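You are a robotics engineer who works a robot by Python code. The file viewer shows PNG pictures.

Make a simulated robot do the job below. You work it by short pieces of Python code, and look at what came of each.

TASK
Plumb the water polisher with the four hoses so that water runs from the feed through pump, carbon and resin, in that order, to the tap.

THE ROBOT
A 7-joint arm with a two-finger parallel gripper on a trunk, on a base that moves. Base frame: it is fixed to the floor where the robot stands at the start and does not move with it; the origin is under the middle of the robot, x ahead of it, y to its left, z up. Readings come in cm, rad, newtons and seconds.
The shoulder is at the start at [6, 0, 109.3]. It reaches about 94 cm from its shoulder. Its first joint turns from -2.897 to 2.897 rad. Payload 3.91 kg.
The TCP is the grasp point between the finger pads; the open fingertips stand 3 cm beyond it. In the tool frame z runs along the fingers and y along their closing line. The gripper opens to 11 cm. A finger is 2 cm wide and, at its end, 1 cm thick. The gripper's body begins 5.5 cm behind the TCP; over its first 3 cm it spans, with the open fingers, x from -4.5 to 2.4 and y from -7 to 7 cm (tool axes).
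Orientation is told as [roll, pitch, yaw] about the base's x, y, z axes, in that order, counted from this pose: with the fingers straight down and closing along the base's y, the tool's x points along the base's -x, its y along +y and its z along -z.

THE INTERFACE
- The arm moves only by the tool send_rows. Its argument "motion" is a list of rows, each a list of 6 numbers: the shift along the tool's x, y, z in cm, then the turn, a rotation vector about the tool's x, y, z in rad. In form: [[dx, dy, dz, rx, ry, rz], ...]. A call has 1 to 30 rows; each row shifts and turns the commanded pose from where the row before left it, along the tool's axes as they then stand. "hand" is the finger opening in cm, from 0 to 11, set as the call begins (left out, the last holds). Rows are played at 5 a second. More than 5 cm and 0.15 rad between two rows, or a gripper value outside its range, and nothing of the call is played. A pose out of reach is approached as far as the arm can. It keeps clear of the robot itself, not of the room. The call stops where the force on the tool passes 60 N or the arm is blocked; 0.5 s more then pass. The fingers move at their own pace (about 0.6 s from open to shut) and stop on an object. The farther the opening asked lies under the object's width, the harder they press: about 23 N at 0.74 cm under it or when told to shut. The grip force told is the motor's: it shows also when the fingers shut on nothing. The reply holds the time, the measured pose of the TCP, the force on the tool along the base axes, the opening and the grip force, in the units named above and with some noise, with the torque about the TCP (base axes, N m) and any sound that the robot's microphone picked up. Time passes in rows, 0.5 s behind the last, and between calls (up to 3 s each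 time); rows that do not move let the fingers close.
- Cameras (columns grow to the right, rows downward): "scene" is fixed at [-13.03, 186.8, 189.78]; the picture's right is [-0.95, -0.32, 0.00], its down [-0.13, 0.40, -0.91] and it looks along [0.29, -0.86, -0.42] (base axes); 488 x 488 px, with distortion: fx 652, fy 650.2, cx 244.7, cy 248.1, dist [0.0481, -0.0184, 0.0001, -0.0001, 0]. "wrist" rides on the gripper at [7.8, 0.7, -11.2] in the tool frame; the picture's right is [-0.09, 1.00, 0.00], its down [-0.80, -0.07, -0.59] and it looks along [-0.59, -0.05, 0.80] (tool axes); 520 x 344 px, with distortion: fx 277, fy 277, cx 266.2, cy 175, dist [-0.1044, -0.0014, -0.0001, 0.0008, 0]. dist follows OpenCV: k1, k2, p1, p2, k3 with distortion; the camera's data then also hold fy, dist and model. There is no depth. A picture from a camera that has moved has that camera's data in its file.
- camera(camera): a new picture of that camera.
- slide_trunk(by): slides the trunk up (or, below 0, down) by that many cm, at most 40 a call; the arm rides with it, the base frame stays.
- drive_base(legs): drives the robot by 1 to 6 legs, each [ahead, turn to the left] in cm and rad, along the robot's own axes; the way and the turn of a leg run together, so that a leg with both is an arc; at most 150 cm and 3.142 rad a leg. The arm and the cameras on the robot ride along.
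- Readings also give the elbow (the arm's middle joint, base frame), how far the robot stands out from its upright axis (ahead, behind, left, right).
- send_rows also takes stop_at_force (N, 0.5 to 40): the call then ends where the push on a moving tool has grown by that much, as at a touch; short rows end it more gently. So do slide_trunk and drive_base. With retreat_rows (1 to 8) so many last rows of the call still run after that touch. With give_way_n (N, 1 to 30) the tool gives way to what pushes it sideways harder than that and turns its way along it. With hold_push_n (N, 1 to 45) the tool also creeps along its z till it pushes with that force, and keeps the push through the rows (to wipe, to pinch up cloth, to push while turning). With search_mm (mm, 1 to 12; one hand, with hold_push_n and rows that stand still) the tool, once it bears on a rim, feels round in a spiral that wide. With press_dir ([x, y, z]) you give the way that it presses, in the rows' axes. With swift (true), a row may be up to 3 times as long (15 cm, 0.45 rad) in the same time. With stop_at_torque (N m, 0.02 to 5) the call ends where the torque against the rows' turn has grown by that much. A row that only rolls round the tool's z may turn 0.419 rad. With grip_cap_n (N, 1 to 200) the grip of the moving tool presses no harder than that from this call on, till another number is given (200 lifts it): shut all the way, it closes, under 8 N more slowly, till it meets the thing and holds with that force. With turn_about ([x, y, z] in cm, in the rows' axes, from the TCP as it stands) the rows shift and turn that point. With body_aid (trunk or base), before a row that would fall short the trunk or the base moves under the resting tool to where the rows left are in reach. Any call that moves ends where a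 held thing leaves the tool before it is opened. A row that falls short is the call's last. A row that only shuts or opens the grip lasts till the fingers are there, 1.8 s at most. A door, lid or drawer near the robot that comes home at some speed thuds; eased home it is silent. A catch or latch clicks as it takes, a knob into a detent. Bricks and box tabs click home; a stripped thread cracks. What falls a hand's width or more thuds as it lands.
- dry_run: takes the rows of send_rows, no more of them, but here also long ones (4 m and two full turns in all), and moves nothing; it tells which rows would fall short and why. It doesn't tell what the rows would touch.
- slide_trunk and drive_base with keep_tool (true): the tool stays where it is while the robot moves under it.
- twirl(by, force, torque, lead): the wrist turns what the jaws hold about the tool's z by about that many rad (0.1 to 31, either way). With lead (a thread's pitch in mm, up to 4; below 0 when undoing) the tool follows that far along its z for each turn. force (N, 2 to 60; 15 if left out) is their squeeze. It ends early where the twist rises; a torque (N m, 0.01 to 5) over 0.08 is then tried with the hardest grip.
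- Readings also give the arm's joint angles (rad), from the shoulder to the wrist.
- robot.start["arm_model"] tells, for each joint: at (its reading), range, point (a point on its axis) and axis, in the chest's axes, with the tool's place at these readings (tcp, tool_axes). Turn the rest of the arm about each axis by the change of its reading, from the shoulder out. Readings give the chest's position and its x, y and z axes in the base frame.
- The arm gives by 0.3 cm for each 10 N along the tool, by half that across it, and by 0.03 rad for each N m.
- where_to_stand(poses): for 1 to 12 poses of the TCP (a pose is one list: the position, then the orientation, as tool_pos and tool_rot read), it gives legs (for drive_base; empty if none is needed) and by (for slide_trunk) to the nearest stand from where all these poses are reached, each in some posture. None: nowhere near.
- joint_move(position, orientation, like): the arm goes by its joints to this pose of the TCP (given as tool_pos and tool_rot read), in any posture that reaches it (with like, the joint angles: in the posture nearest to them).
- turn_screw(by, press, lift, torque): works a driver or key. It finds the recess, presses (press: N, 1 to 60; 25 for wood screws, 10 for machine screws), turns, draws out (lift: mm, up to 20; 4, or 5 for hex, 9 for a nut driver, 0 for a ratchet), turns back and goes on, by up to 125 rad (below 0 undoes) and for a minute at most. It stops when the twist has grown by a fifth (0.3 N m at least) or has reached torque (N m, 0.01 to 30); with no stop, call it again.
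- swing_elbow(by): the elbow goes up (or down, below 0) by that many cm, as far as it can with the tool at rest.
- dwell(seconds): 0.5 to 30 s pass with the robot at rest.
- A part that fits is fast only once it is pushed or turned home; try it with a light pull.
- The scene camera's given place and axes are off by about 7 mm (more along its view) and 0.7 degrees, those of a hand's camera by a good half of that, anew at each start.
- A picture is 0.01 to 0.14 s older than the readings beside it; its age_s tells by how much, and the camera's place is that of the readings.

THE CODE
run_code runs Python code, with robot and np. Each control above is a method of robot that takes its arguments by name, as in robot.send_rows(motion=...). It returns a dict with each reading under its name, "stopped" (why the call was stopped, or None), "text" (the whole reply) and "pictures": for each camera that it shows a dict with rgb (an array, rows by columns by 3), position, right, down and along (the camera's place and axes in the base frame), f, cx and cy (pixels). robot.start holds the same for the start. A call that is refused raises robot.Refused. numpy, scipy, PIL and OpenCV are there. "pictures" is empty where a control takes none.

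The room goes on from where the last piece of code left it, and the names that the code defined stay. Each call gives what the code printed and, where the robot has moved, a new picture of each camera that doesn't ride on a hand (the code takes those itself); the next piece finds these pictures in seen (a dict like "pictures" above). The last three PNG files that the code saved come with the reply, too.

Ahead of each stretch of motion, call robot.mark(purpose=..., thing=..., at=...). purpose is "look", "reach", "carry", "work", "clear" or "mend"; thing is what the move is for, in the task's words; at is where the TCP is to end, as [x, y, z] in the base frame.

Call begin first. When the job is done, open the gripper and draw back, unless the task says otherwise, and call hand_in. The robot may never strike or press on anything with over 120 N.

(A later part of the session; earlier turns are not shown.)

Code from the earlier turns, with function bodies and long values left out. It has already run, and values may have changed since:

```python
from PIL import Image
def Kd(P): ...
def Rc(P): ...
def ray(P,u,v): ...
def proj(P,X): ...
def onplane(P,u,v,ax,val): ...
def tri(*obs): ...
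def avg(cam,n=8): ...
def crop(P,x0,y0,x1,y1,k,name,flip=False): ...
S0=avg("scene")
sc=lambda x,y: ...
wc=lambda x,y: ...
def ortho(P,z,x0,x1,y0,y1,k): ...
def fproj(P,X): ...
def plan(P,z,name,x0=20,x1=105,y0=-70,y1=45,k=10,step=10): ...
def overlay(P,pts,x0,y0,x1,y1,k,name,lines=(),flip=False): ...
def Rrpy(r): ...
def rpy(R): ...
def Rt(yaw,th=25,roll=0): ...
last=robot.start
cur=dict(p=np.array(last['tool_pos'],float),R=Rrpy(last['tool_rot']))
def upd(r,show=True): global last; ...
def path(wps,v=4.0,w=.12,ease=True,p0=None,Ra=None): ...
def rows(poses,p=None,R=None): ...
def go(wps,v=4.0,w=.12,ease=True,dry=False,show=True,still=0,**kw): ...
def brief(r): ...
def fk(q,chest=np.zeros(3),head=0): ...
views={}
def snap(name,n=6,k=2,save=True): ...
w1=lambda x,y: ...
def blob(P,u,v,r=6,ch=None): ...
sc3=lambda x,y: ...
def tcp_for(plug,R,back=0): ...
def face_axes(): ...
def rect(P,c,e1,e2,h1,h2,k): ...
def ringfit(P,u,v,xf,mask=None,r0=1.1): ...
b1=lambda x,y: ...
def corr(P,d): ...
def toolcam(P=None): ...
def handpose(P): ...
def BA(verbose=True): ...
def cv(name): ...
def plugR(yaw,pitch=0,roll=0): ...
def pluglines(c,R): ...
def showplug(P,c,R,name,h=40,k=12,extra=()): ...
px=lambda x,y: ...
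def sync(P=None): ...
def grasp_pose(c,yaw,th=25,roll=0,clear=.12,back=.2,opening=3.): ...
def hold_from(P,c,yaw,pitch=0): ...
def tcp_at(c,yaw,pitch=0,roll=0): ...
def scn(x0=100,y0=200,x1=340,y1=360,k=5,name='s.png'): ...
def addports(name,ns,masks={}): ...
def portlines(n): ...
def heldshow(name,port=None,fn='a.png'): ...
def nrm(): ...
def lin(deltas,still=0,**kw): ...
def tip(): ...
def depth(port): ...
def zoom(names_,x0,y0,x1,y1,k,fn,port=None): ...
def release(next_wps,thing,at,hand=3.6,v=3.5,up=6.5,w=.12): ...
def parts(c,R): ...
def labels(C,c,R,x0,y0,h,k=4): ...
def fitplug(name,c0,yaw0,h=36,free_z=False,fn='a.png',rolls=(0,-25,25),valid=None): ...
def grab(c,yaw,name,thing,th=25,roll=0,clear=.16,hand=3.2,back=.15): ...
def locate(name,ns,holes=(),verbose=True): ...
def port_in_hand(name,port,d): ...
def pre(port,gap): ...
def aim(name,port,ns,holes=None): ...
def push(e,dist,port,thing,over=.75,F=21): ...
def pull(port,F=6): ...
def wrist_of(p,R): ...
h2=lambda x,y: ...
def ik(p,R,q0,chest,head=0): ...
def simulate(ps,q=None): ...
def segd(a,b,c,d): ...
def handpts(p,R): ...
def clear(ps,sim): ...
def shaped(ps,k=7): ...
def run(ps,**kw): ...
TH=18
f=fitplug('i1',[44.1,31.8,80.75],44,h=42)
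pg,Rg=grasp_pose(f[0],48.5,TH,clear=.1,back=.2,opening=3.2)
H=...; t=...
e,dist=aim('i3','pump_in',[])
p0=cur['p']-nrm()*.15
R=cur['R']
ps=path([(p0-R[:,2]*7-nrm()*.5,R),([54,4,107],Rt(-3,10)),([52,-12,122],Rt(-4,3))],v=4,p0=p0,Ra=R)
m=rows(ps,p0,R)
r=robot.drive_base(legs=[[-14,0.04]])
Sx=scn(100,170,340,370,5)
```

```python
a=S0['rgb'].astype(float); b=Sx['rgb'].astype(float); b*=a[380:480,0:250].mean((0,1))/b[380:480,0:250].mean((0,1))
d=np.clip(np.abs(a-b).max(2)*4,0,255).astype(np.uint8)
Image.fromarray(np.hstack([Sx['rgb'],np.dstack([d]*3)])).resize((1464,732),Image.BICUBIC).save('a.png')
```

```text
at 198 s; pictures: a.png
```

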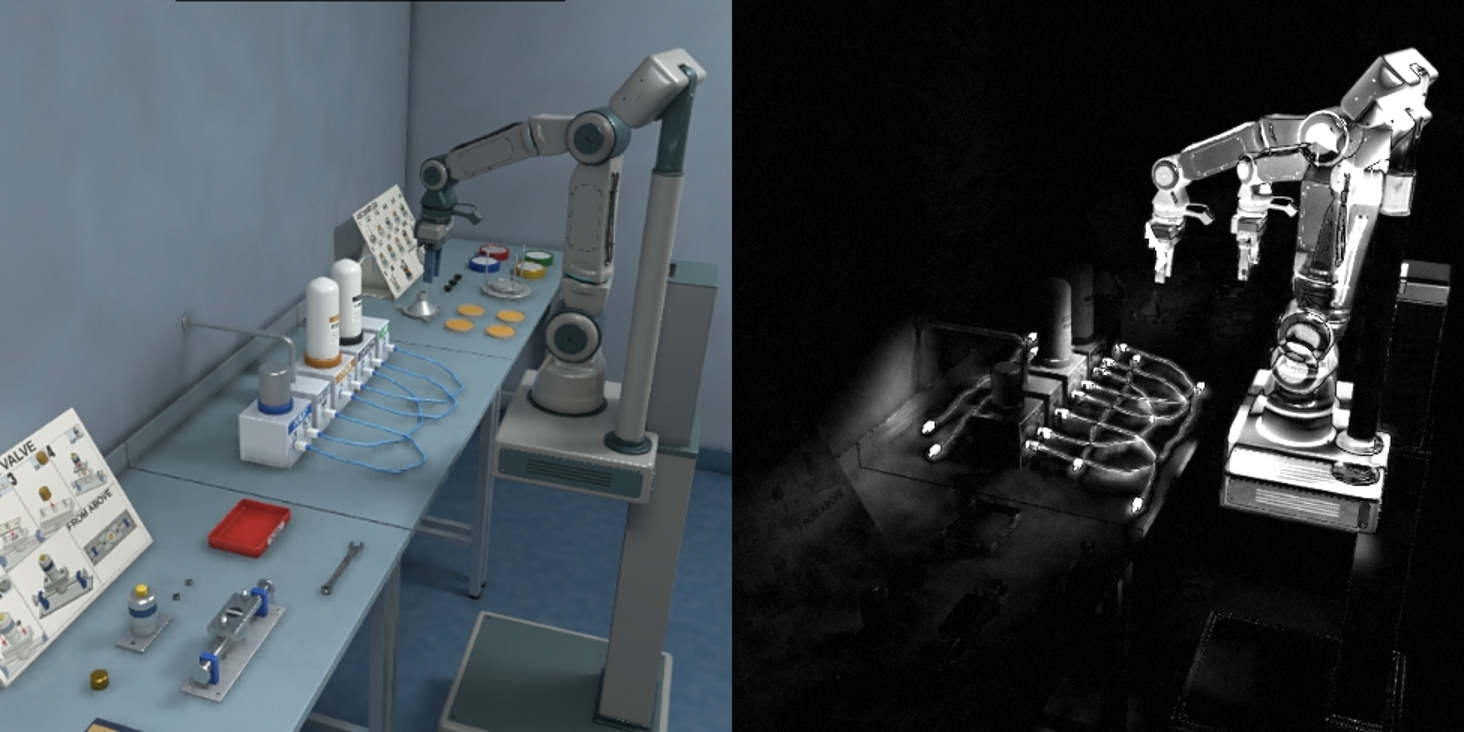

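Request:
hand_in()

```text
Handed in.
```

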